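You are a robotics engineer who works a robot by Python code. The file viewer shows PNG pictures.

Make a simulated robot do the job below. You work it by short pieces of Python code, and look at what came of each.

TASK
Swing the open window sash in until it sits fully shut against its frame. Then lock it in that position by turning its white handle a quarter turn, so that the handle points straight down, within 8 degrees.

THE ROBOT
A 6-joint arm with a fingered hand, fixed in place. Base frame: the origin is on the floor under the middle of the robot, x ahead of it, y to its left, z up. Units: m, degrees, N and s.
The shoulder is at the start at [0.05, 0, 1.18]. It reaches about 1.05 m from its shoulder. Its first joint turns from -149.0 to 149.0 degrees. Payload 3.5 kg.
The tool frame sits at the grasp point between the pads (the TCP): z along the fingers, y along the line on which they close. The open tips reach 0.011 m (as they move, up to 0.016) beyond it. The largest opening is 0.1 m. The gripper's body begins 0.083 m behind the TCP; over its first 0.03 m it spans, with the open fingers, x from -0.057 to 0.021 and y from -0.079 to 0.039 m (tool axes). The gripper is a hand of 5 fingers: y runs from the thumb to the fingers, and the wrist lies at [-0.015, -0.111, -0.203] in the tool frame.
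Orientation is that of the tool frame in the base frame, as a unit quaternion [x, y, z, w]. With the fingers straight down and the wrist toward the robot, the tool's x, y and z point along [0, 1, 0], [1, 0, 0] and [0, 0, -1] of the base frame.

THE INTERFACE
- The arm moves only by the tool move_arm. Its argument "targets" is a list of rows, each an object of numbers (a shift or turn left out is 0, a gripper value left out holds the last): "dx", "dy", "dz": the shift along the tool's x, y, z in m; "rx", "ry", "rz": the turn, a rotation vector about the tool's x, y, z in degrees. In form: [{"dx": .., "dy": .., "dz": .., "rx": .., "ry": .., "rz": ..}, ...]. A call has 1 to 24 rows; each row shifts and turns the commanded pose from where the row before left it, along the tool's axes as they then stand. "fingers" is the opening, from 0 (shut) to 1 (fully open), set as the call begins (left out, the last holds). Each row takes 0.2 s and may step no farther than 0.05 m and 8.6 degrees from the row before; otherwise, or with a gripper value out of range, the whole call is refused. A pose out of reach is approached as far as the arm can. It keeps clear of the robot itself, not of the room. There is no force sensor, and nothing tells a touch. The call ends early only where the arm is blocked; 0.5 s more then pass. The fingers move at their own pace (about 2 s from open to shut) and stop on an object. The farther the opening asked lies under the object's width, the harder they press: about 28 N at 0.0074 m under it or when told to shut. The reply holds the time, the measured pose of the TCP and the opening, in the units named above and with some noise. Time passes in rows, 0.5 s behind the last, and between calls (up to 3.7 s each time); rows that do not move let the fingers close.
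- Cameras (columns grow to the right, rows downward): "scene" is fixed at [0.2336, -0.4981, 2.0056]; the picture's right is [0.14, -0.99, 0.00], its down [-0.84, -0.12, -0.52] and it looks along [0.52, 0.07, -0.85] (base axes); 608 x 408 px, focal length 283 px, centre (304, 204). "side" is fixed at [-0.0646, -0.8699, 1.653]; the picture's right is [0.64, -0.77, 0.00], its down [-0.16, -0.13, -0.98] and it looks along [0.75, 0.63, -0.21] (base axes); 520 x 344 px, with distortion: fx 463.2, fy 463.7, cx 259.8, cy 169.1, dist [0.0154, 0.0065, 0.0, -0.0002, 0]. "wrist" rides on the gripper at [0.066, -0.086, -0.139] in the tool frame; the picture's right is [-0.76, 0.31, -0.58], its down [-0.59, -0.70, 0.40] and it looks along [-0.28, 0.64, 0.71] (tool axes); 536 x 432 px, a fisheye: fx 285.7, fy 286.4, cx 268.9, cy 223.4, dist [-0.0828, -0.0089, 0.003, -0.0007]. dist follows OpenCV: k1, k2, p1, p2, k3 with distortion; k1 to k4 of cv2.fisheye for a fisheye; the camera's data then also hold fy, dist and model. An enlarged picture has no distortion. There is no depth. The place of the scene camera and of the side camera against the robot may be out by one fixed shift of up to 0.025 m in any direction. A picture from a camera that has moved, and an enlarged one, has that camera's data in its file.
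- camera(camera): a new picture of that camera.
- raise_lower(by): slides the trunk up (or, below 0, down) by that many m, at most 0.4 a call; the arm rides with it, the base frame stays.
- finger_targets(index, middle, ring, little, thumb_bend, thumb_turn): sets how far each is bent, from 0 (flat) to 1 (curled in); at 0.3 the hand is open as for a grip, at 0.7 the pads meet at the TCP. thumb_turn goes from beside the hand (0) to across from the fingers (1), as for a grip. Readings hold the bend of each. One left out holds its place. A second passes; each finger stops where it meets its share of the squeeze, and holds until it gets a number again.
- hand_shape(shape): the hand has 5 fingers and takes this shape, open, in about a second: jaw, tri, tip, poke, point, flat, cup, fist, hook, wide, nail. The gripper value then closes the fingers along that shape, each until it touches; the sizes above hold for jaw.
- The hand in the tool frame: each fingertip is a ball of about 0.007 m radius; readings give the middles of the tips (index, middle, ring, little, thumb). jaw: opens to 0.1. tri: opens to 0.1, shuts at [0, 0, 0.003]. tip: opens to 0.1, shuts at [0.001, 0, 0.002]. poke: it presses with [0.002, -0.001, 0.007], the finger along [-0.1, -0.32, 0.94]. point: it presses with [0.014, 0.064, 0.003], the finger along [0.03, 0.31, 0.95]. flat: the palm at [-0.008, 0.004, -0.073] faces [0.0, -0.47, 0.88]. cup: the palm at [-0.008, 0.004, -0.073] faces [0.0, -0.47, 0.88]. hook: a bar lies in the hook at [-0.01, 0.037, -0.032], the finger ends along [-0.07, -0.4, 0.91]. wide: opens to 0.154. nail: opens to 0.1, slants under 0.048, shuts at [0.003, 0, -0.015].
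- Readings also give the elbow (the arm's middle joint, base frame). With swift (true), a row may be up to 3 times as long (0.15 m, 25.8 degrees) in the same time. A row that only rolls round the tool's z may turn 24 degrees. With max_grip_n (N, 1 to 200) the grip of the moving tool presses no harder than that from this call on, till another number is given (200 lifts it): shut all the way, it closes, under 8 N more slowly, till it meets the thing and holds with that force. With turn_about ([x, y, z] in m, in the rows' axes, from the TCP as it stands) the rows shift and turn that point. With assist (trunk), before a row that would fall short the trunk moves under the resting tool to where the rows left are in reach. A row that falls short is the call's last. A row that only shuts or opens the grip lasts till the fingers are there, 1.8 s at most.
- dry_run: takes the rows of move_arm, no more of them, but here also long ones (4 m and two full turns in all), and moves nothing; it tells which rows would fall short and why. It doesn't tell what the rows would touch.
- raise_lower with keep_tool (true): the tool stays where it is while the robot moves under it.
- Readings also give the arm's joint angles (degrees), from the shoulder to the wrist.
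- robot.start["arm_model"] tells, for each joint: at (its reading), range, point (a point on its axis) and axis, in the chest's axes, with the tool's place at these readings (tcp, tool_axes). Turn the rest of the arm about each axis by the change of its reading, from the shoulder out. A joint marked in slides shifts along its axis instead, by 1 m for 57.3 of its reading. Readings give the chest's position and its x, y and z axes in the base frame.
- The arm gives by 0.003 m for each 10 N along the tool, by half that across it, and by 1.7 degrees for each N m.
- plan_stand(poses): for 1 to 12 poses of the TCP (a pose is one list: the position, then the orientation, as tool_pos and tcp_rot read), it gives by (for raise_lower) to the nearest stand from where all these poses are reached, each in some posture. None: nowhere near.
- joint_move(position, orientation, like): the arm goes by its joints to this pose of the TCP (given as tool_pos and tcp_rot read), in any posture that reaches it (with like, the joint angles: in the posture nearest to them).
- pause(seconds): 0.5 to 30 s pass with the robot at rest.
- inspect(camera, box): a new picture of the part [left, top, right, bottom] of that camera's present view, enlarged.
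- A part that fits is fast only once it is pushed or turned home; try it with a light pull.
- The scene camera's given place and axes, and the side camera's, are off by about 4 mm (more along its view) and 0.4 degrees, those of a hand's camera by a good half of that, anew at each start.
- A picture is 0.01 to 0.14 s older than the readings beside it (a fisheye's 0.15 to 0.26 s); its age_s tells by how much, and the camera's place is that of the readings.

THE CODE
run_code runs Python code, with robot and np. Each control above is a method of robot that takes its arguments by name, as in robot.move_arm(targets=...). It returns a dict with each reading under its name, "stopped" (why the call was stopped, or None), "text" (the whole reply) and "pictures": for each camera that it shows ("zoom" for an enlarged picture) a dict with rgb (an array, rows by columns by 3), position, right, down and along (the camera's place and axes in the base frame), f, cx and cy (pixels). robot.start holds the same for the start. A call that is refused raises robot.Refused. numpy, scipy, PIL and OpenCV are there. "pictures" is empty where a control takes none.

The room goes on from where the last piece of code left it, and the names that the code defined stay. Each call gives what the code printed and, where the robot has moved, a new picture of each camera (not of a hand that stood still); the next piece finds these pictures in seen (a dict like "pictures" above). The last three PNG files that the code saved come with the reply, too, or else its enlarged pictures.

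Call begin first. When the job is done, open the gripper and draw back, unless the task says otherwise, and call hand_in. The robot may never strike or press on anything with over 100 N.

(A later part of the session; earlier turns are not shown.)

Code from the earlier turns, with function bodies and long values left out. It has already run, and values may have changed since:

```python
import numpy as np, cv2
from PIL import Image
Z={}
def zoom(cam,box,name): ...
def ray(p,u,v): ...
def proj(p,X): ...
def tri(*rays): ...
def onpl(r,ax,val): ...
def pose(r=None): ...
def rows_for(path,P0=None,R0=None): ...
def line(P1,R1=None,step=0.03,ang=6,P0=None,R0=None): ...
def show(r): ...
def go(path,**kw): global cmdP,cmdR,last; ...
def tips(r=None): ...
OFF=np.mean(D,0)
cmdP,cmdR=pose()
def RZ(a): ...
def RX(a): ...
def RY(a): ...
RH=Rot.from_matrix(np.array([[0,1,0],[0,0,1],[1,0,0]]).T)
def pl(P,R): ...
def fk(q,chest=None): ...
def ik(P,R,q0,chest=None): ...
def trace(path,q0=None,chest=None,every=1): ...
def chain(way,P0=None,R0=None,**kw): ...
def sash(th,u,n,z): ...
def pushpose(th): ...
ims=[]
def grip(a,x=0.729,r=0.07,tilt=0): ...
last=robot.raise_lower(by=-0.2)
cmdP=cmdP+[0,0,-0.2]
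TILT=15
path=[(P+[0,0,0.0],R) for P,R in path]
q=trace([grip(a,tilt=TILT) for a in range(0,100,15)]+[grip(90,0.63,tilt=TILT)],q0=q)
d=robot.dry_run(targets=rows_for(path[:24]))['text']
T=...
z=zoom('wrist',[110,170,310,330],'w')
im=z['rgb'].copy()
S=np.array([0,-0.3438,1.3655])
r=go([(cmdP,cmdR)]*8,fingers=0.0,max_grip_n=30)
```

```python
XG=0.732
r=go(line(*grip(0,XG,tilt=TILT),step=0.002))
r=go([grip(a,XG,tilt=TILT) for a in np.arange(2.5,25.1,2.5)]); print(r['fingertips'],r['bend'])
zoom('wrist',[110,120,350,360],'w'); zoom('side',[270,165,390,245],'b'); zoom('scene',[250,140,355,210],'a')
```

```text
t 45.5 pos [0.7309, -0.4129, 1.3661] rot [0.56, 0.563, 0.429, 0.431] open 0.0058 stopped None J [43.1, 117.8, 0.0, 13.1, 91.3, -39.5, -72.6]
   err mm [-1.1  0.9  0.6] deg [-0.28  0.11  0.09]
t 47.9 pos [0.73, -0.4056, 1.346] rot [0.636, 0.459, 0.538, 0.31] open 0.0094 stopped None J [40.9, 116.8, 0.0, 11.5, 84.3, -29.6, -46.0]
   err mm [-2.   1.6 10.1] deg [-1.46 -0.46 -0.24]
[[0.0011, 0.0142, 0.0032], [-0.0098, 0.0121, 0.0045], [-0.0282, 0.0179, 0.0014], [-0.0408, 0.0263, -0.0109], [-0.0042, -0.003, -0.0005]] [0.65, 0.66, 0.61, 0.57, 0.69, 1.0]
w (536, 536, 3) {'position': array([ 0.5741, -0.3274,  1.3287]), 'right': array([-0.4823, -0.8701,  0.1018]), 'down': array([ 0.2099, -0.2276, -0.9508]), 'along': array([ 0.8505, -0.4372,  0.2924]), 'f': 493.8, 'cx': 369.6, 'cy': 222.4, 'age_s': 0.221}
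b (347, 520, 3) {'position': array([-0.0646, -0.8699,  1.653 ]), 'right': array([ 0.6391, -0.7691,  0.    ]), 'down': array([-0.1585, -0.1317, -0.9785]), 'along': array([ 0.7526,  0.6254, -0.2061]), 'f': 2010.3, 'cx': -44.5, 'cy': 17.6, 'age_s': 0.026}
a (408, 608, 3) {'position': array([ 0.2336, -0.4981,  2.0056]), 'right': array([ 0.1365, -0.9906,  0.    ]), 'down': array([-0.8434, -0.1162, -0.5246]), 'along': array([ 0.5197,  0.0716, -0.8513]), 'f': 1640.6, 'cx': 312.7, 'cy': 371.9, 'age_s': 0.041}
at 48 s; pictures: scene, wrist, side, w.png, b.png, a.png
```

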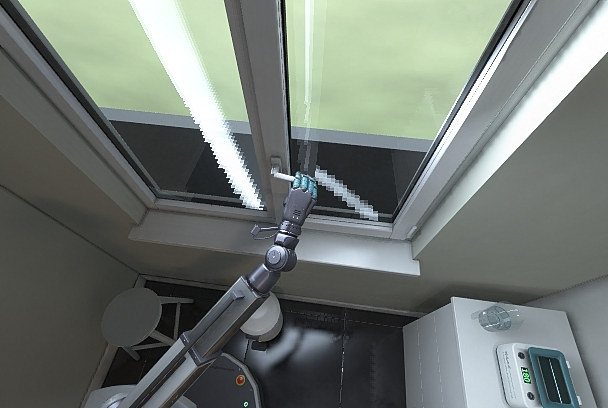

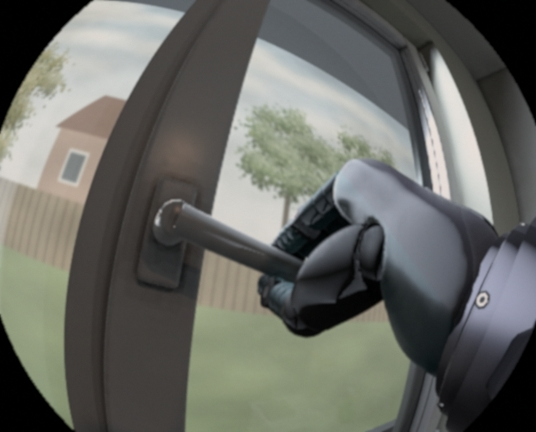

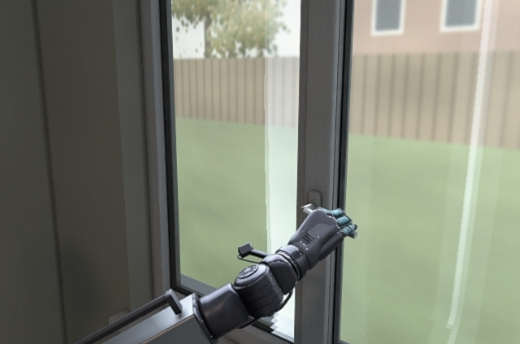

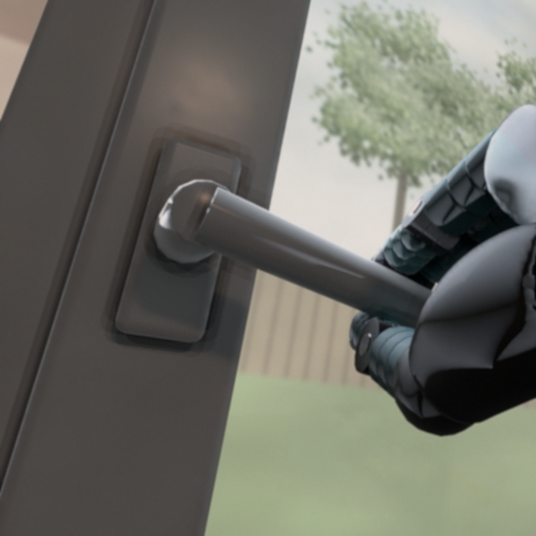

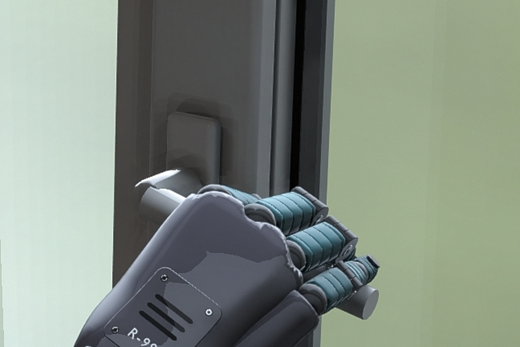

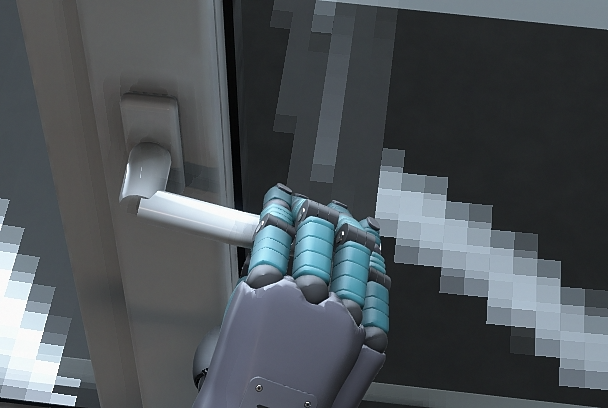

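```python
def prof(p,r0=5,r1=45): return p['rgb'][r0:r1].astype(float).mean(2).mean(0)
def edge(p,lo=320,hi=365):
    g=np.abs(np.diff(prof(p)))[lo:hi]; i=g.argmax(); w=g[max(0,i-3):i+4]; return lo+(np.arange(max(0,i-3),max(0,i-3)+len(w))*w).sum()/w.sum()
def sidez(): return robot.inspect(camera='side',box=[280,170,380,240])['pictures']['zoom']
now=sidez()
print([round(edge(p),2) for p in ims],'now',round(edge(now),2))
print('px per mm',(proj(now,[0.80,-0.38,1.42])-proj(now,[0.799,-0.38,1.42])))
def hang(p,u,v,x=0.7125):
    X=onpl(ray(p,u,v),0,x); return X, np.degrees(np.arctan2(1.3667-X[2],-0.3475-X[1]))
print(hang(Z['b'],370,304))
Image.fromarray(np.vstack([ims[-1]['rgb'],now['rgb']])).resize((1040,1388),Image.LANCZOS).save('a.png')
```

```text
[np.float64(334.86), np.float64(346.08), np.float64(346.07)] now 342.82
px per mm [ 1.16087792 -0.40785032]
(array([ 0.7125, -0.4659,  1.3415]), np.float64(12.015418406955698))
at 48 s; pictures: a.png
```

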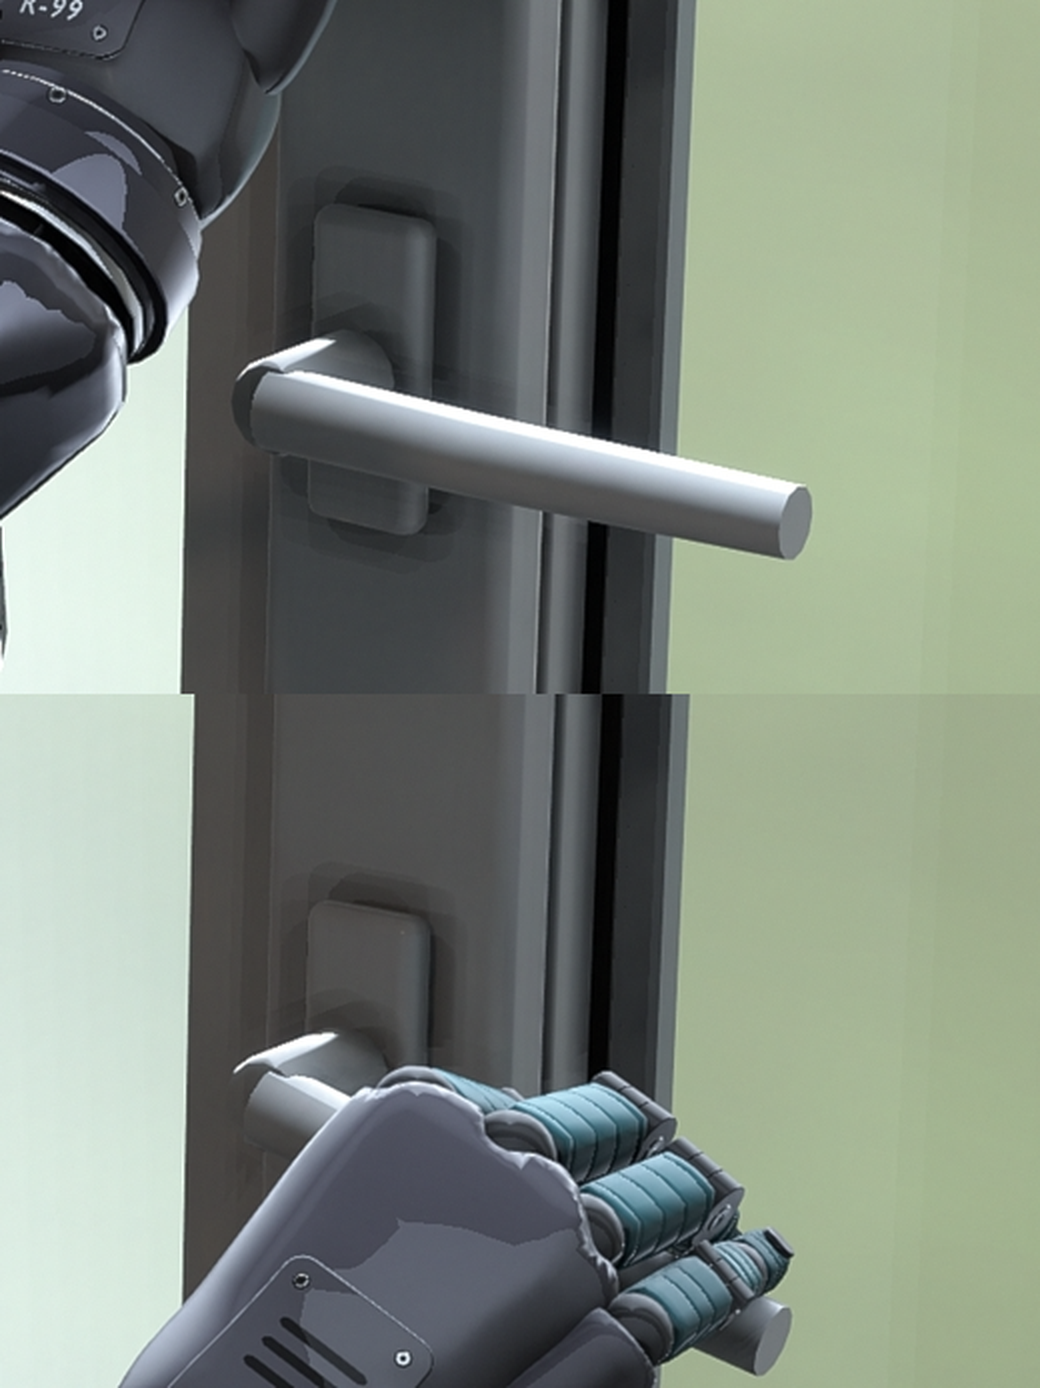

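```python
r=go([grip(a,XG,tilt=TILT) for a in np.arange(22,3.9,-3)]); print(r['fingertips'],edge(sidez()))
for x in (0.735,0.738,0.741):
    r=go(line(*grip(4,x,tilt=TILT),step=0.002)); e=edge(sidez()); print(x,e,r['fingertips'])
    if e>345.7: break
zoom('wrist',[110,120,350,360],'w'); zoom('side',[270,165,390,245],'b'); zoom('scene',[250,140,355,210],'a')
```

```text
t 49.9 pos [0.7356, -0.4122, 1.355] rot [0.575, 0.546, 0.451, 0.409] open 0.0071 stopped None J [42.6, 117.1, 0.0, 12.7, 91.3, -37.5, -69.3]
   err mm [ 3.6  1.4 -5.6] deg [0.13 0.   0.21]
[[0.005, 0.0041, 0.0007], [-0.0102, 0.0022, 0.0005], [-0.0275, 0.0061, -0.001], [-0.0428, 0.0212, -0.0107], [0.0035, -0.0115, 0.0025]] 346.0630273587318
t 50.7 pos [0.7362, -0.412, 1.3549] rot [0.575, 0.544, 0.451, 0.412] open 0.0068 stopped None J [42.5, 117.0, 0.0, 12.7, 91.8, -37.3, -69.7]
   err mm [ 1.2  1.6 -5.7] deg [ 0.04 -0.28 -0.08]
0.735 346.09067753438615 [[0.0052, 0.0029, 0.0004], [-0.0098, 0.0009, -0.0007], [-0.0273, 0.004, -0.0007], [-0.0428, 0.0212, -0.0107], [0.0025, -0.0117, 0.0023]]
w (536, 536, 3) {'position': array([ 0.582 , -0.3443,  1.3135]), 'right': array([-0.479 , -0.7879,  0.3872]), 'down': array([ 0.207 , -0.53  , -0.8223]), 'along': array([ 0.853 , -0.3138,  0.4169]), 'f': 493.8, 'cx': 369.6, 'cy': 222.4, 'age_s': 0.231}
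b (347, 520, 3) {'position': array([-0.0646, -0.8699,  1.653 ]), 'right': array([ 0.6391, -0.7691,  0.    ]), 'down': array([-0.1585, -0.1317, -0.9785]), 'along': array([ 0.7526,  0.6254, -0.2061]), 'f': 2010.3, 'cx': -44.5, 'cy': 17.6, 'age_s': 0.037}
a (408, 608, 3) {'position': array([ 0.2336, -0.4981,  2.0056]), 'right': array([ 0.1365, -0.9906,  0.    ]), 'down': array([-0.8434, -0.1162, -0.5246]), 'along': array([ 0.5197,  0.0716, -0.8513]), 'f': 1640.6, 'cx': 312.7, 'cy': 371.9, 'age_s': 0.051}
at 51 s; pictures: scene, wrist, side, w.png, b.png, a.png
```

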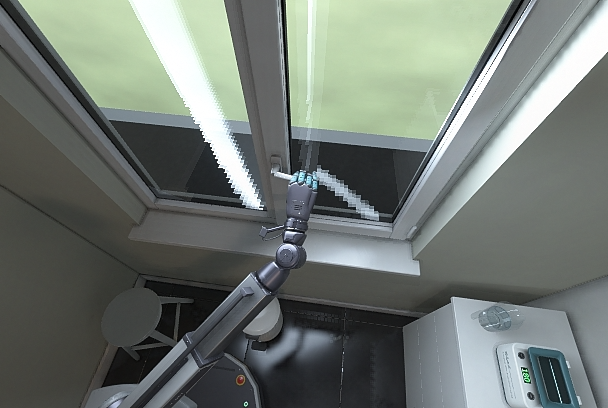

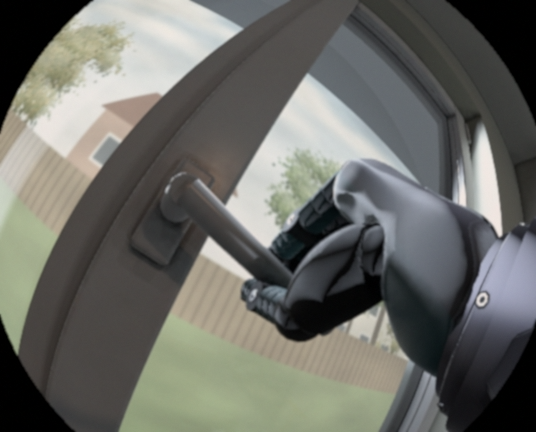

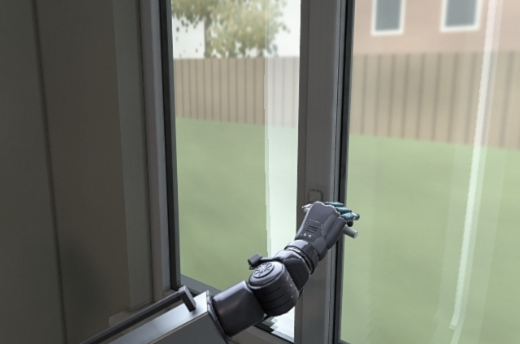

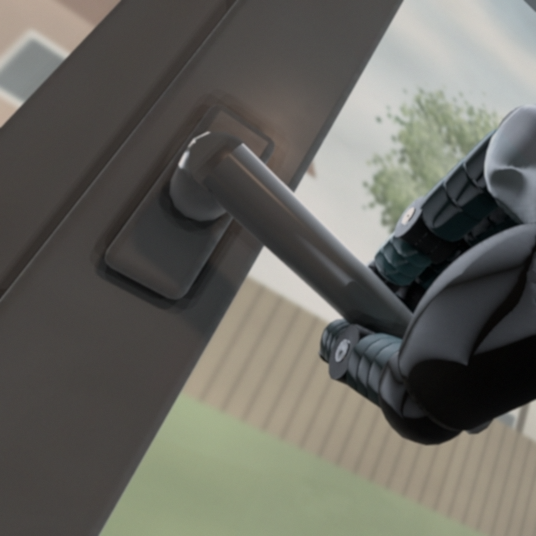

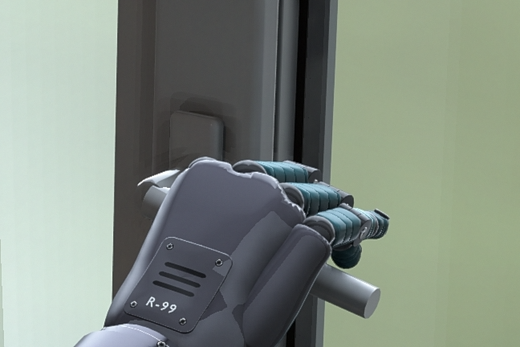

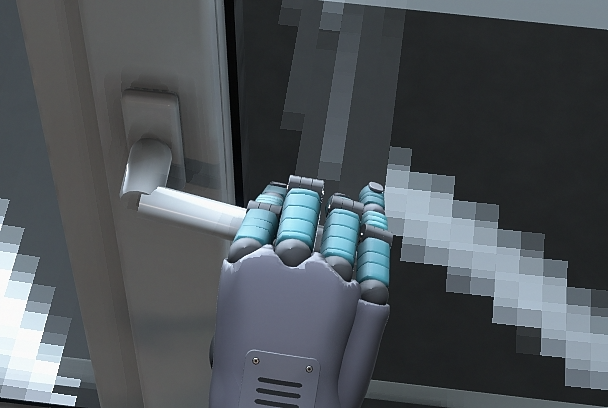

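```python
def state():
    p=sidez(); print('   sash edge',round(edge(p),2),'tips',last['fingertips'][:3],last['fingertips'][4]); return p
XG=0.739
out=[]
r=go([grip(a,0.737,tilt=TILT) for a in (7,10,12)]+[grip(a,XG,tilt=TILT) for a in (14,16,18)]); out.append(state())
r=go([grip(a,XG,tilt=TILT) for a in (20,22,24)]); out.append(state())
r=go([grip(a,XG,tilt=TILT) for a in (26,28)]); out.append(state())
zoom('wrist',[110,120,350,360],'w'); zoom('side',[270,165,390,245],'b'); zoom('scene',[250,140,355,210],'a')
```

```text
t 52.4 pos [0.7395, -0.4094, 1.3465] rot [0.619, 0.489, 0.514, 0.338] open 0.0058 stopped None J [41.2, 116.4, 0.0, 12.1, 87.7, -31.9, -54.4]
   err mm [0.5 1.  2.6] deg [-0.21 -0.17  0.3 ]
   sash edge 334.1 tips [[0.0046, 0.0073, 0.002], [-0.0104, 0.0013, -0.0001], [-0.0276, 0.0033, -0.003]] [0.0014, 0.0, -0.0014]
t 53.6 pos [0.7381, -0.4078, 1.3411] rot [0.639, 0.465, 0.531, 0.307] open 0.0001 stopped None J [40.7, 116.5, 0.0, 11.8, 83.2, -30.0, -45.9]
   err mm [-0.9 -0.1  4.1] deg [-0.87  0.6  -0.01]
   sash edge 326.58 tips [[0.007, 0.0094, 0.0041], [-0.0086, -0.0006, 0.0007], [-0.0269, 0.007, -0.0001]] [0.0013, 0.0029, -0.0008]
t 54.5 pos [0.7372, -0.4059, 1.3407] rot [0.647, 0.451, 0.543, 0.29] open 0.0001 stopped None J [40.4, 116.6, 0.0, 11.6, 81.1, -29.0, -41.3]
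   err mm [-1.8 -0.3  8.1] deg [-1.85  0.62  0.03]
   sash edge 322.95 tips [[0.007, 0.0094, 0.0041], [-0.0117, -0.0026, 0.0014], [-0.0285, 0.0084, 0.0]] [0.0003, 0.005, -0.002]
w (536, 536, 3) {'position': array([ 0.5804, -0.3276,  1.3299]), 'right': array([-0.4774, -0.8759,  0.0702]), 'down': array([ 0.1942, -0.183 , -0.9637]), 'along': array([ 0.8569, -0.4464,  0.2575]), 'f': 493.8, 'cx': 369.6, 'cy': 222.4, 'age_s': 0.229}
b (347, 520, 3) {'position': array([-0.0646, -0.8699,  1.653 ]), 'right': array([ 0.6391, -0.7691,  0.    ]), 'down': array([-0.1585, -0.1317, -0.9785]), 'along': array([ 0.7526,  0.6254, -0.2061]), 'f': 2010.3, 'cx': -44.5, 'cy': 17.6, 'age_s': 0.034}
a (408, 608, 3) {'position': array([ 0.2336, -0.4981,  2.0056]), 'right': array([ 0.1365, -0.9906,  0.    ]), 'down': array([-0.8434, -0.1162, -0.5246]), 'along': array([ 0.5197,  0.0716, -0.8513]), 'f': 1640.6, 'cx': 312.7, 'cy': 371.9, 'age_s': 0.049}
at 54 s; pictures: scene, wrist, side, w.png, b.png, a.png
```

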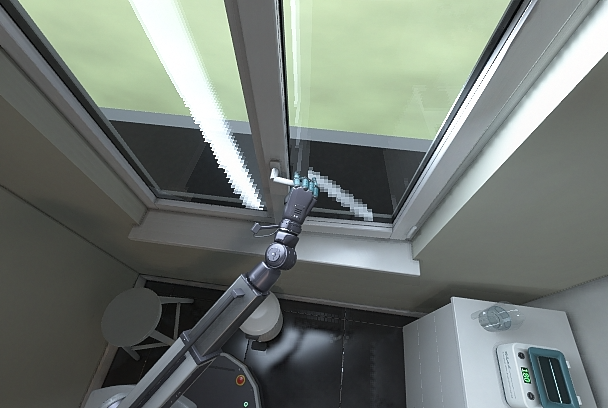

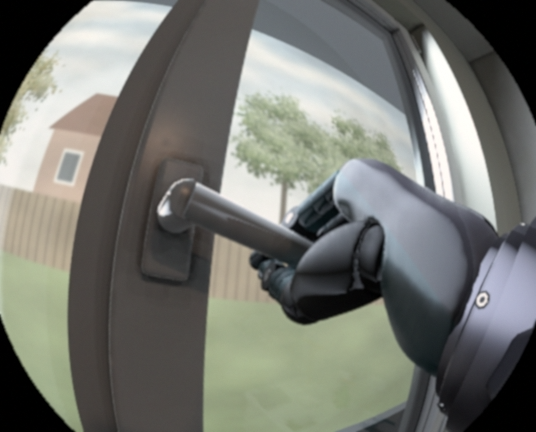

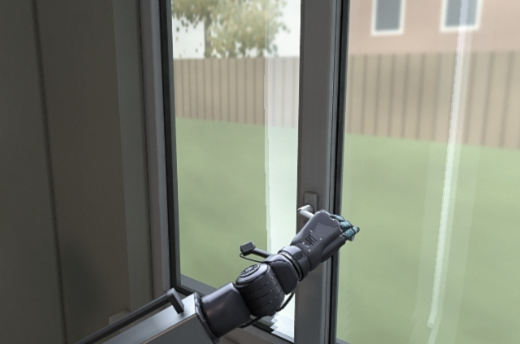

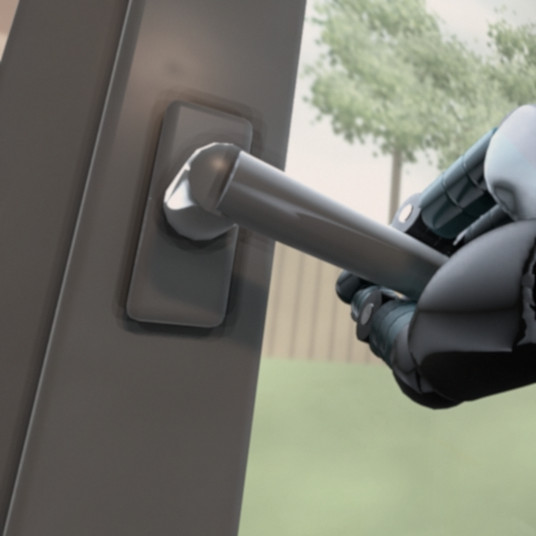

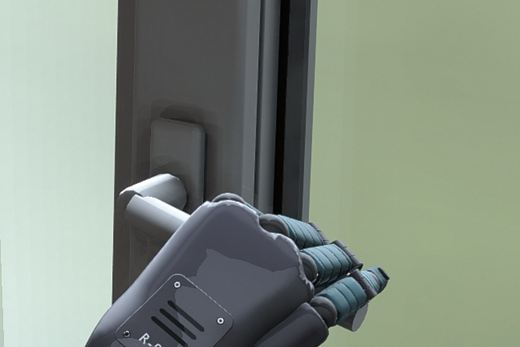

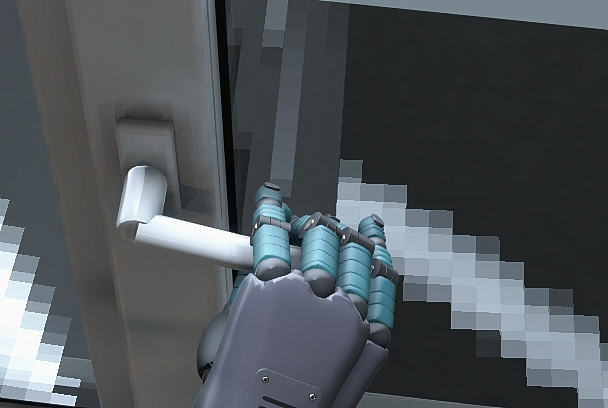

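```python
r=go([grip(a,0.737,tilt=TILT) for a in (25,22,19,16,14)])
r=go([(cmdP,cmdR)]*2,fingers=0.6); print(r['fingertips'])
back=cmdP-cmdR.apply([0,0,0.06])
r=go(line(back,step=0.012)+line([0.62,-0.40,1.40],P0=back,R0=cmdR))
state()
zoom('wrist',[110,120,350,360],'w'); zoom('side',[280,170,380,250],'b'); zoom('scene',[250,140,355,210],'a')
print(onpl(ray(robot.start['pictures']['side'],317,202),1,-0.325))
```

```text
t 55.9 pos [0.7384, -0.4104, 1.3465] rot [0.609, 0.502, 0.497, 0.361] open 0.0001 stopped None J [41.5, 116.4, 0.0, 12.1, 89.3, -32.9, -59.2]
   err mm [ 1.4  1.3 -2.1] deg [ 0.05 -0.33 -0.21]
t 57.1 pos [0.7362, -0.4102, 1.3483] rot [0.611, 0.504, 0.495, 0.357] open 0.0598 stopped None J [41.6, 116.7, 0.0, 12.2, 88.0, -33.2, -57.9]
   err mm [-0.8  1.5 -0.3] deg [ 0.19  0.24 -0.04]
[[0.0066, 0.037, 0.0038], [-0.0107, 0.0376, 0.0033], [-0.0274, 0.037, -0.0006], [-0.0432, 0.0388, -0.0135], [0.0002, -0.0391, 0.0035]]
t 59.3 pos [0.6194, -0.4005, 1.4011] rot [0.611, 0.504, 0.495, 0.359] open 0.0592 stopped None J [49.1, 124.4, 0.0, 9.3, 82.2, -40.4, -45.9]
   err mm [-0.6 -0.5  1.1] deg [ 0.05  0.12 -0.16]
   sash edge 322.61 tips [[0.0066, 0.037, 0.0038], [-0.0107, 0.0376, 0.0033], [-0.0274, 0.037, -0.0006]] [0.0002, -0.0391, 0.0035]
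w (536, 536, 3) {'position': array([ 0.4652, -0.3246,  1.3714]), 'right': array([-0.477 , -0.8433,  0.2477]), 'down': array([ 0.2005, -0.3789, -0.9035]), 'along': array([ 0.8557, -0.3813,  0.3498]), 'f': 493.8, 'cx': 369.6, 'cy': 222.4, 'age_s': 0.23}
b (347, 520, 3) {'position': array([-0.0646, -0.8699,  1.653 ]), 'right': array([ 0.6391, -0.7691,  0.    ]), 'down': array([-0.1585, -0.1317, -0.9785]), 'along': array([ 0.7526,  0.6254, -0.2061]), 'f': 2010.3, 'cx': -44.5, 'cy': -4.0, 'age_s': 0.036}
a (408, 608, 3) {'position': array([ 0.2336, -0.4981,  2.0056]), 'right': array([ 0.1365, -0.9906,  0.    ]), 'down': array([-0.8434, -0.1162, -0.5246]), 'along': array([ 0.5197,  0.0716, -0.8513]), 'f': 1640.6, 'cx': 312.7, 'cy': 371.9, 'age_s': 0.05}
[ 0.7931 -0.325   1.3649]
at 59 s; pictures: scene, wrist, side, w.png, b.png, a.png
```

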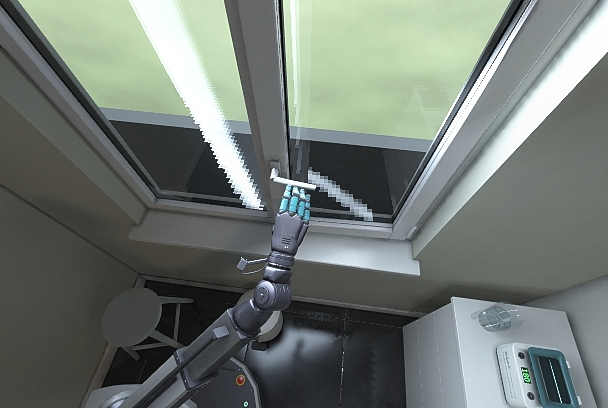

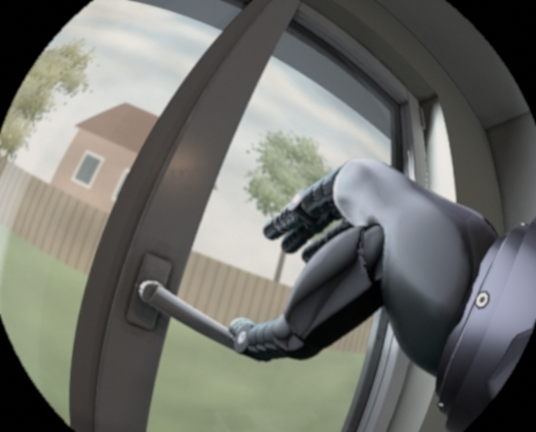

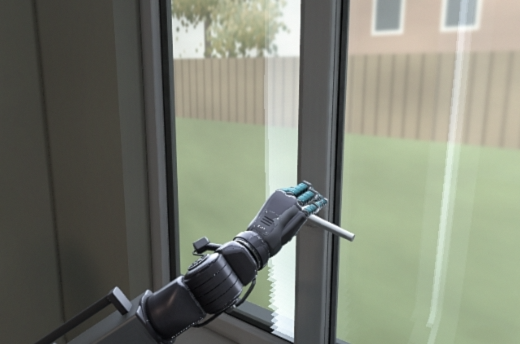

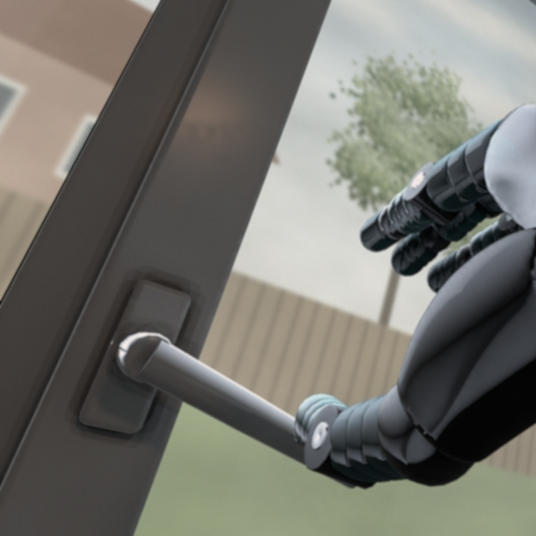

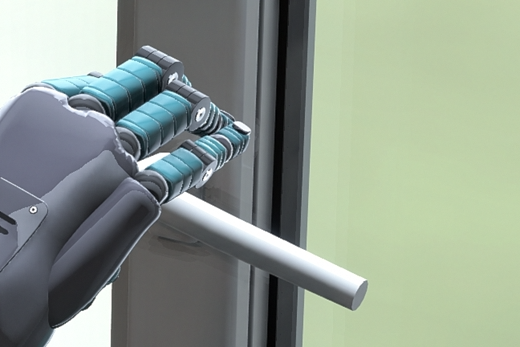

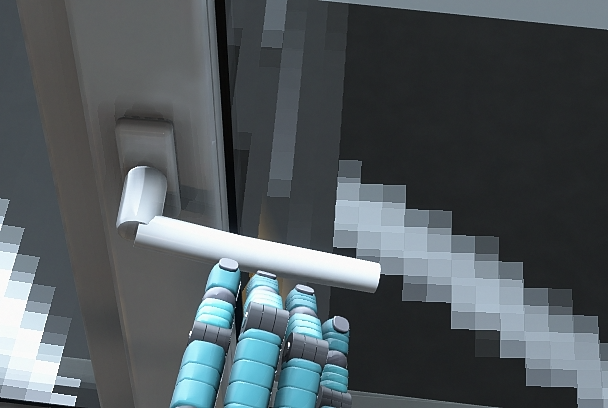

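```python
X=tri(ray(Z['a'],379,278),ray(Z['b'],359,294)); print(X, np.degrees(np.arctan2(1.3667-X[0][2],-0.3468-X[0][1])))
# free-air pose showing the fist's profile to the side camera
r=go(chain([([0.60,-0.39,1.47],RY(15)*RH)]))
last=robot.hand_shape(shape='fist'); print(last['text'])
Rv=RZ(-35)*RY(60)*RH
path=line([0.60,-0.47,1.45],Rv); trace(path,every=3)
print(robot.dry_run(targets=rows_for(path))['text'])
```

```text
(array([ 0.6986, -0.4675,  1.3401]), [0.0005, 0.0005]) 12.428244794401854
t 60.5 pos [0.6013, -0.389, 1.4704] rot [0.561, 0.561, 0.43, 0.431] open 0.0592 stopped None J [51.1, 129.9, 0.0, 11.3, 83.1, -46.6, -55.3]
   err mm [1.3 1.  0.4] deg [-0.06 -0.   -0.05]
clock: 62.1
tool_pos: [0.6013, -0.3891, 1.4701]
tcp_rot: [0.561, 0.56, 0.431, 0.431]
opening: 0.0002
shape: fist
bend: [0.99, 0.98, 0.95, 0.95, 0.95, 0.64]
fingertips: [[0.0048, -0.0159, -0.0428], [-0.0102, -0.0183, -0.0418], [-0.024, -0.02, -0.042], [-0.0363, -0.0182, -0.0458], [0.0212, 0.0196, -0.018]]
joint angles: [51.0, 129.8, 0.0, 11.3, 83.2, -46.5, -55.3]
elbow: [0.3296, -0.3464, 1.3508]
trunk travel left (down, up): [-0.475, 0.235]
chest position: [-0.0011, 0.0009, 0.981]
chest axes: [[1.0, 0.0, 0.0011], [0.0, 1.0, 0.0002], [-0.0011, -0.0002, 1.0]]
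0 [ 0.6   -0.398  1.468] [ 51.2 131.2   0.   11.5  74.3 -46.8 -48.1]
3 [ 0.6   -0.422  1.462] [ 49.9 134.8   0.   12.9  48.2 -51.3 -28.7]
6 [ 0.6   -0.446  1.456] [ 47.3 137.2   0.   15.1  26.5 -60.4 -14.9]
9 [ 0.6  -0.47  1.45] [ 44.2 138.1   0.   17.9   8.9 -71.5  -6.5]
every row is in reach
fingertips at the last pose, as now bent (base frame): [[0.574, -0.446, 1.48], [0.565, -0.457, 1.478], [0.555, -0.467, 1.477], [0.548, -0.477, 1.482], [0.619, -0.457, 1.476]]
at 62 s; pictures: scene, wrist, side
```

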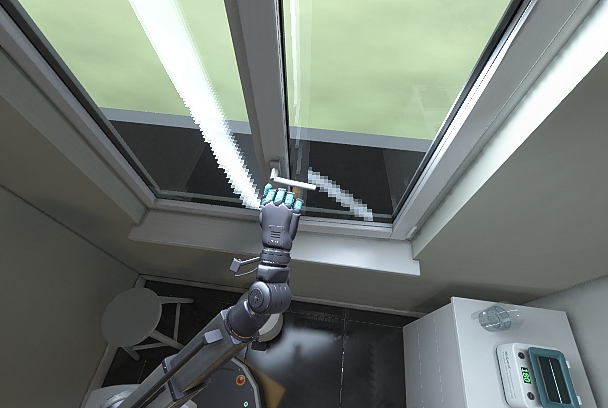

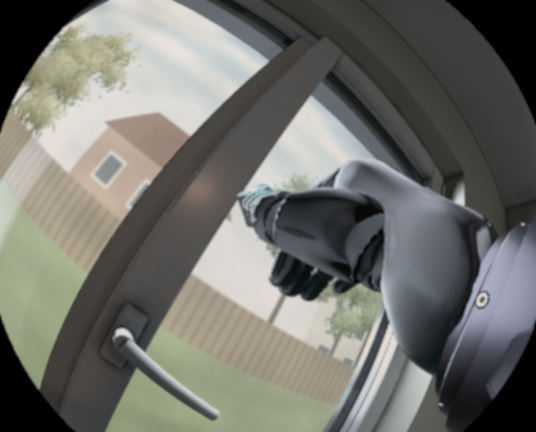

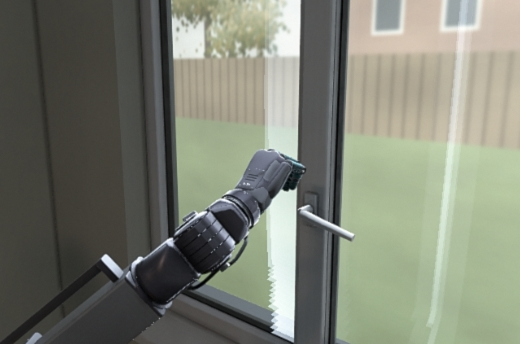

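```python
last=robot.raise_lower(by=0.2,keep_tool=True); show(last); print(last['chest position'])
Rv=RZ(-40)*RY(60)*RH
path=line([0.58,-0.48,1.45],Rv); trace(path,every=3)
d=robot.dry_run(targets=rows_for(path))['text']; print(d)
if 'would fall short' not in d:
    r=go(path)
    p=robot.camera(camera='side')['pictures']['side']; m=proj(p,cmdP-OFF+cmdR.apply([0,0,-0.045]))
    z=zoom('side',[int(m[0]-75),int(m[1]-50),int(m[0]+75),int(m[1]+50)],'b')
    im=cv2.resize(z['rgb'],None,fx=2,fy=2,interpolation=cv2.INTER_CUBIC); im=np.clip(255*(im/255.)**0.7,0,255).astype(np.uint8)
    P,R=pose()
    for y in np.arange(-0.04,0.051,0.01):
        for zz in np.arange(-0.08,0.011,0.01):
            uv=proj(z,P+R.apply([-0.012,y,zz])-OFF)*2
            cv2.circle(im,(int(uv[0]),int(uv[1])),2,(255,255,0) if abs(y)<1e-6 or abs(zz)<1e-6 else (255,0,0),-1)
    for t in tips(): uv=proj(z,t-OFF)*2; cv2.circle(im,(int(uv[0]),int(uv[1])),6,(0,255,0),1)
    Image.fromarray(im).save('b.png'); print(R.inv().apply(P-z['position']))
```

```text
t 65.6 pos [0.5994, -0.3902, 1.4695] rot [0.561, 0.561, 0.431, 0.431] open 0.0002 stopped None J [51.1, 114.4, 0.0, 5.2, 98.0, -46.7, -76.7]
[-0.0024, 0.0002, 1.1789]
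0 [ 0.598 -0.399  1.468] [ 51.1 116.2   0.    5.1  88.7 -44.  -68.8]
3 [ 0.592 -0.426  1.462] [ 50.  121.2   0.    5.6  56.5 -41.8 -41.8]
6 [ 0.586 -0.453  1.456] [ 47.5 125.    0.    7.2  26.7 -48.5 -18.5]
9 [ 0.58 -0.48  1.45] [ 44.5 127.    0.    9.8   4.8 -60.1  -4.1]
every row is in reach
fingertips at the last pose, as now bent (base frame): [[0.555, -0.454, 1.481], [0.544, -0.462, 1.48], [0.532, -0.469, 1.482], [0.525, -0.477, 1.488], [0.599, -0.468, 1.473]]
t 68.1 pos [0.5787, -0.4806, 1.451] rot [0.876, 0.408, 0.109, 0.234] open 0.0002 stopped None J [44.5, 127.0, 0.0, 9.7, 4.8, -60.1, -4.3]
   err mm [-1.3 -0.6  1. ] deg [ 0.06  0.07 -0.05]
b (347, 520, 3) {'position': array([-0.0646, -0.8699,  1.653 ]), 'right': array([ 0.6391, -0.7691,  0.    ]), 'down': array([-0.1585, -0.1317, -0.9785]), 'along': array([ 0.7526,  0.6254, -0.2061]), 'f': 1606.5, 'cx': 75.7, 'cy': 156.3, 'age_s': 0.019}
[0.71194057 0.10894912 0.29574328]
at 68 s; pictures: scene, wrist, side, b.png
```

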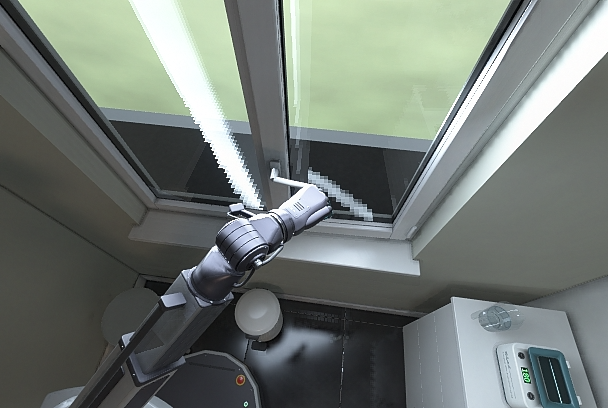

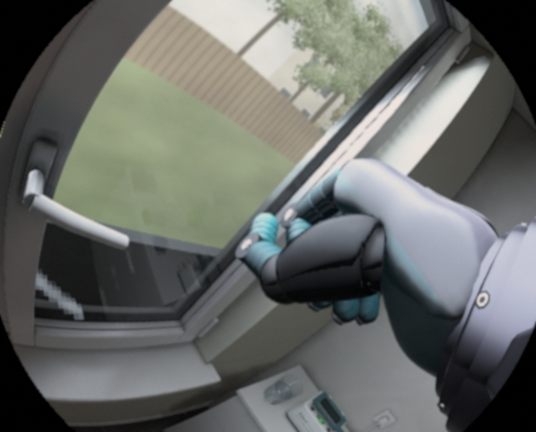

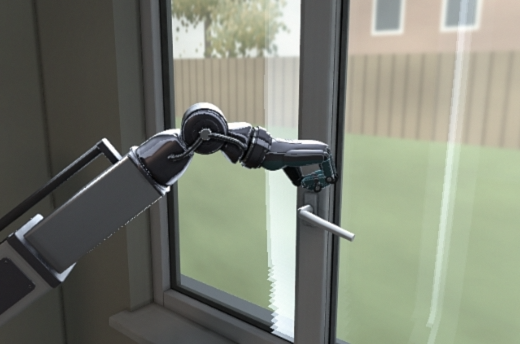

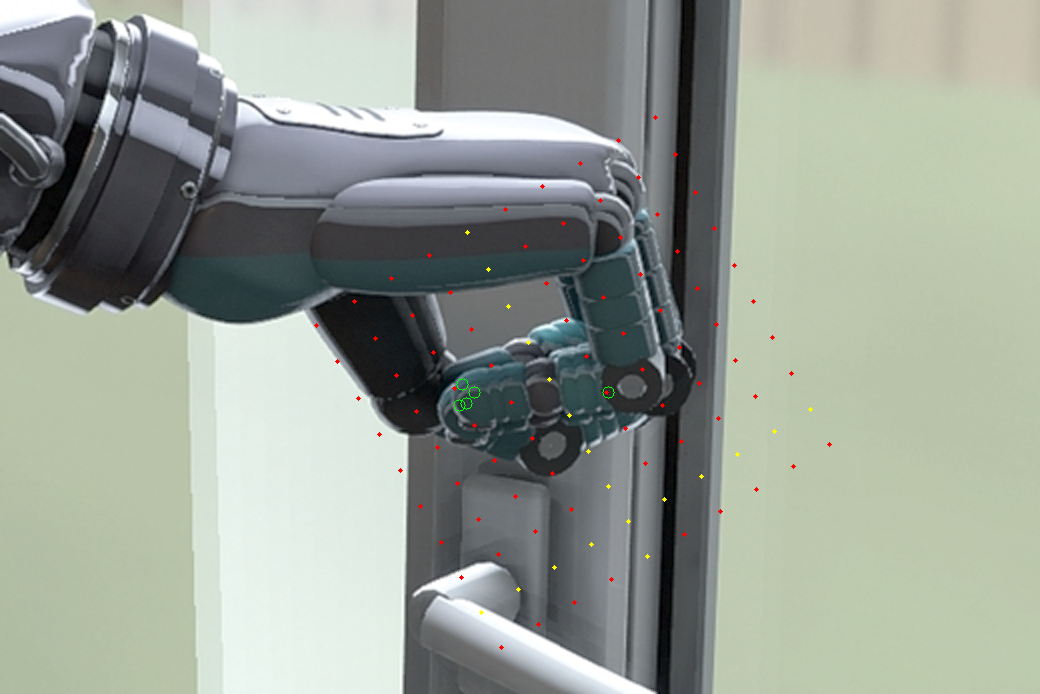

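```python
last=robot.finger_targets(index=1,middle=1,ring=1,little=1,thumb_bend=0.3,thumb_turn=0.0); print(last['fingertips'],last['bend'])
last=robot.pause(seconds=1); print(last['fingertips'],last['bend'])
def gridview(name='b'):
    p=robot.camera(camera='side')['pictures']['side']; m=proj(p,cmdP-OFF+cmdR.apply([0,0,-0.045]))
    z=zoom('side',[int(m[0]-75),int(m[1]-50),int(m[0]+75),int(m[1]+50)],name)
    im=cv2.resize(z['rgb'],None,fx=2,fy=2,interpolation=cv2.INTER_CUBIC); im=np.clip(255*(im/255.)**0.7,0,255).astype(np.uint8)
    P,R=pose()
    for y in np.arange(-0.04,0.051,0.01):
        for zz in np.arange(-0.08,0.011,0.01):
            uv=proj(z,P+R.apply([-0.012,y,zz])-OFF)*2
            cv2.circle(im,(int(uv[0]),int(uv[1])),2,(255,255,0) if abs(y)<1e-6 or abs(zz)<1e-6 else (255,0,0),-1)
    for t in tips(): uv=proj(z,t-OFF)*2; cv2.circle(im,(int(uv[0]),int(uv[1])),6,(0,255,0),1)
    Image.fromarray(im).save(name+'.png')
gridview()
CT=np.array([0,0.0,-0.011]); FT=40
def fist(a,x=0.7225,r=0.088):
    R=RX(a)*RY(FT)*RH
    return S+RX(a).apply([x,-r,0])-R.apply(CT),R
q=trace([fist(a) for a in range(0,105,10)]+[fist(80,0.62)])
```

```text
[[0.0036, -0.016, -0.0455], [-0.0105, -0.019, -0.045], [-0.0233, -0.0222, -0.0501], [-0.0342, -0.0193, -0.0546], [0.0711, -0.0535, -0.0201]] [1.0, 1.0, 1.0, 1.0, 0.26, 0.51]
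[[0.0036, -0.016, -0.0455], [-0.0105, -0.019, -0.045], [-0.0233, -0.0222, -0.0501], [-0.0342, -0.0193, -0.0546], [0.1008, -0.0385, -0.0581]] [1.0, 1.0, 1.0, 1.0, 0.25, 0.17]
b (347, 520, 3) {'position': array([-0.0646, -0.8699,  1.653 ]), 'right': array([ 0.6391, -0.7691,  0.    ]), 'down': array([-0.1585, -0.1317, -0.9785]), 'along': array([ 0.7526,  0.6254, -0.2061]), 'f': 1606.5, 'cx': 75.7, 'cy': 156.3, 'age_s': 0.027}
0 [ 0.731 -0.432  1.358] [ 44.4 109.4   0.   11.3  67.8 -49.1 -60.9]
1 [ 0.731 -0.429  1.343] [ 44.8 107.8   0.   11.1  69.6 -49.2 -53.3]
2 [ 0.731 -0.424  1.329] [ 44.9 106.3   0.   10.9  71.4 -49.2 -45.6]
3 [ 0.731 -0.416  1.315] [ 44.8 104.7   0.   10.5  73.2 -49.  -37.9]
4 [ 0.731 -0.407  1.304] [ 44.5 103.2   0.   10.1  74.8 -48.6 -30.1]
5 [ 0.731 -0.395  1.294] [ 44.  101.8   0.    9.5  76.5 -48.  -22.2]
6 [ 0.731 -0.382  1.286] [ 43.2 100.6   0.    8.9  78.  -47.2 -14.1]
7 [ 0.731 -0.367  1.28 ] [ 42.3  99.5   0.    8.3  79.3 -46.2  -5.8]
8 [ 0.731 -0.352  1.278] [ 41.2  98.6   0.    7.6  80.5 -45.    2.8]
9 [ 0.731 -0.337  1.277] [ 40.   98.    0.    6.9  81.5 -43.6  11.6]
10 [ 0.731 -0.322  1.28 ] [ 38.6  97.7   0.    6.2  82.2 -42.   20.9]
11 [ 0.628 -0.352  1.278] [ 48.5  99.8   0.    3.5  81.7 -52.2   2.8]
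at 70 s; pictures: scene, wrist, side, b.png
```

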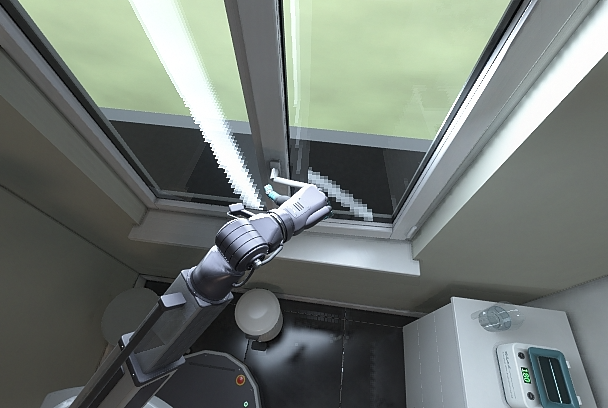

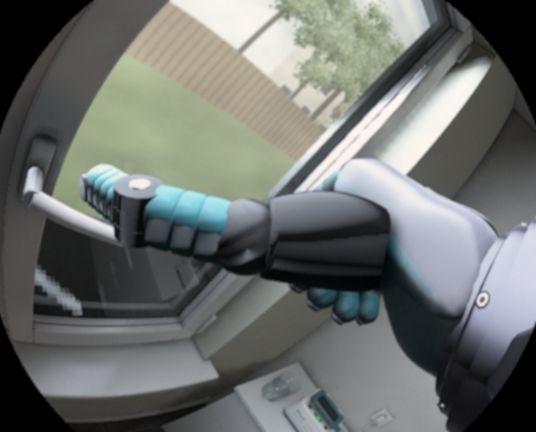

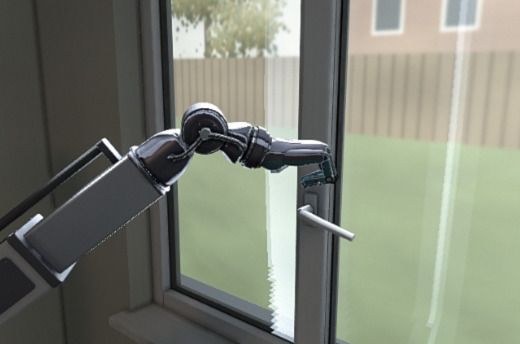

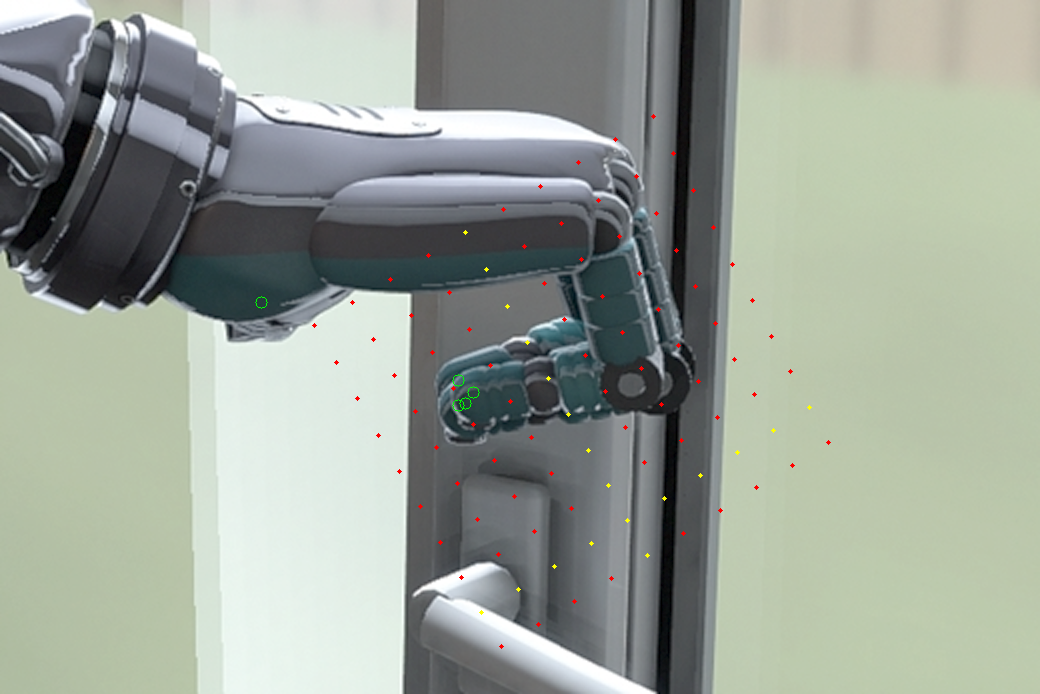

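```python
CT=np.array([0,-0.001,-0.0195]); RF=RY(FT)*RH
path=chain([([0.63,-0.40,1.47],RF),([0.70,-0.335,1.47],RF),([0.725,-0.335,1.47],RF)],step=0.025)
d=robot.dry_run(targets=rows_for(path))['text']; print(d)
if 'would fall short' not in d:
    r=go(path); state(); print(r['fingertips'],r['bend'])
    for x in (0.742,0.752,0.757,0.761,0.764):
        r=go(line([x,-0.335,1.47],step=0.003)); p=state()
        if edge(p)>345.8 or r['tool_pos'][0]<x-0.006: break
    zoom('side',[240,120,390,250],'b'); zoom('scene',[220,110,355,210],'a')
```

```text
every row is in reach
fingertips at the last pose, as now bent (base frame): [[0.681, -0.331, 1.486], [0.679, -0.345, 1.484], [0.673, -0.358, 1.485], [0.67, -0.369, 1.49], [0.657, -0.234, 1.479]]
t 73.6 pos [0.7254, -0.3336, 1.4691] rot [0.64, 0.641, 0.299, 0.301] open 0.0933 stopped None J [37.8, 120.5, 0.0, 10.3, 54.2, -49.2, -44.5]
   err mm [ 0.4  1.4 -0.9] deg [-0.18 -0.2   0.  ]
   sash edge 322.53 tips [[0.0036, -0.016, -0.0455], [-0.0105, -0.019, -0.045], [-0.0233, -0.0222, -0.0501]] [0.1071, -0.0272, -0.0777]
[[0.0036, -0.016, -0.0455], [-0.0105, -0.019, -0.045], [-0.0233, -0.0222, -0.0501], [-0.0334, -0.0202, -0.0557], [0.1071, -0.0272, -0.0777]] [1.0, 1.0, 1.0, 1.0, 0.3, 0.09]
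t 75.1 pos [0.7434, -0.3344, 1.4698] rot [0.64, 0.641, 0.299, 0.301] open 0.0933 stopped None J [36.9, 119.9, 0.0, 11.0, 53.8, -48.2, -44.5]
   err mm [ 1.4  0.6 -0.2] deg [-0.18 -0.2   0.  ]
   sash edge 322.53 tips [[0.0036, -0.016, -0.0455], [-0.0105, -0.019, -0.045], [-0.0233, -0.0222, -0.0501]] [0.1071, -0.0272, -0.0777]
t 76.3 pos [0.7529, -0.336, 1.4695] rot [0.64, 0.641, 0.299, 0.301] open 0.0933 stopped None J [36.3, 119.5, 0.0, 11.4, 53.5, -47.5, -44.5]
   err mm [ 0.9 -1.  -0.5] deg [-0.18 -0.2   0.  ]
   sash edge 322.01 tips [[0.0036, -0.016, -0.0455], [-0.0094, -0.02, -0.0444], [-0.0233, -0.0222, -0.0501]] [0.1071, -0.0272, -0.0777]
t 77.2 pos [0.7581, -0.334, 1.4695] rot [0.64, 0.641, 0.3, 0.301] open 0.0932 stopped None J [36.0, 119.4, 0.0, 11.6, 53.3, -47.2, -44.5]
   err mm [ 1.1  1.  -0.5] deg [-0.11 -0.27  0.04]
   sash edge 328.06 tips [[0.0036, -0.016, -0.0455], [-0.0103, -0.019, -0.0459], [-0.0233, -0.0222, -0.0501]] [0.1071, -0.0272, -0.0777]
t 78.1 pos [0.7611, -0.3333, 1.4688] rot [0.64, 0.641, 0.299, 0.301] open 0.0932 stopped None J [35.8, 119.2, 0.0, 11.8, 53.2, -46.9, -44.5]
   err mm [ 0.1  1.7 -1.2] deg [-0.18 -0.2   0.  ]
   sash edge 341.39 tips [[0.0036, -0.016, -0.0455], [-0.0108, -0.0187, -0.0469], [-0.0233, -0.0222, -0.0501]] [0.1071, -0.0272, -0.0777]
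t 79.0 pos [0.7637, -0.3335, 1.4708] rot [0.64, 0.641, 0.299, 0.301] open 0.0932 stopped None J [35.6, 119.1, 0.0, 11.9, 53.1, -46.7, -44.5]
   err mm [-0.3  1.5  0.8] deg [-0.18 -0.2   0.  ]
   sash edge 346.06 tips [[0.0036, -0.016, -0.0455], [-0.0073, -0.0204, -0.0401], [-0.0233, -0.0222, -0.0501]] [0.1071, -0.0272, -0.0777]
b (347, 520, 3) {'position': array([-0.0646, -0.8699,  1.653 ]), 'right': array([ 0.6391, -0.7691,  0.    ]), 'down': array([-0.1585, -0.1317, -0.9785]), 'along': array([ 0.7526,  0.6254, -0.2061]), 'f': 1237.2, 'cx': 112.7, 'cy': 130.9, 'age_s': 0.027}
a (408, 608, 3) {'position': array([ 0.2336, -0.4981,  2.0056]), 'right': array([ 0.1365, -0.9906,  0.    ]), 'down': array([-0.8434, -0.1162, -0.5246]), 'along': array([ 0.5197,  0.0716, -0.8513]), 'f': 1156.0, 'cx': 371.3, 'cy': 383.5, 'age_s': 0.041}
at 79 s; pictures: scene, wrist, side, b.png, a.png
```

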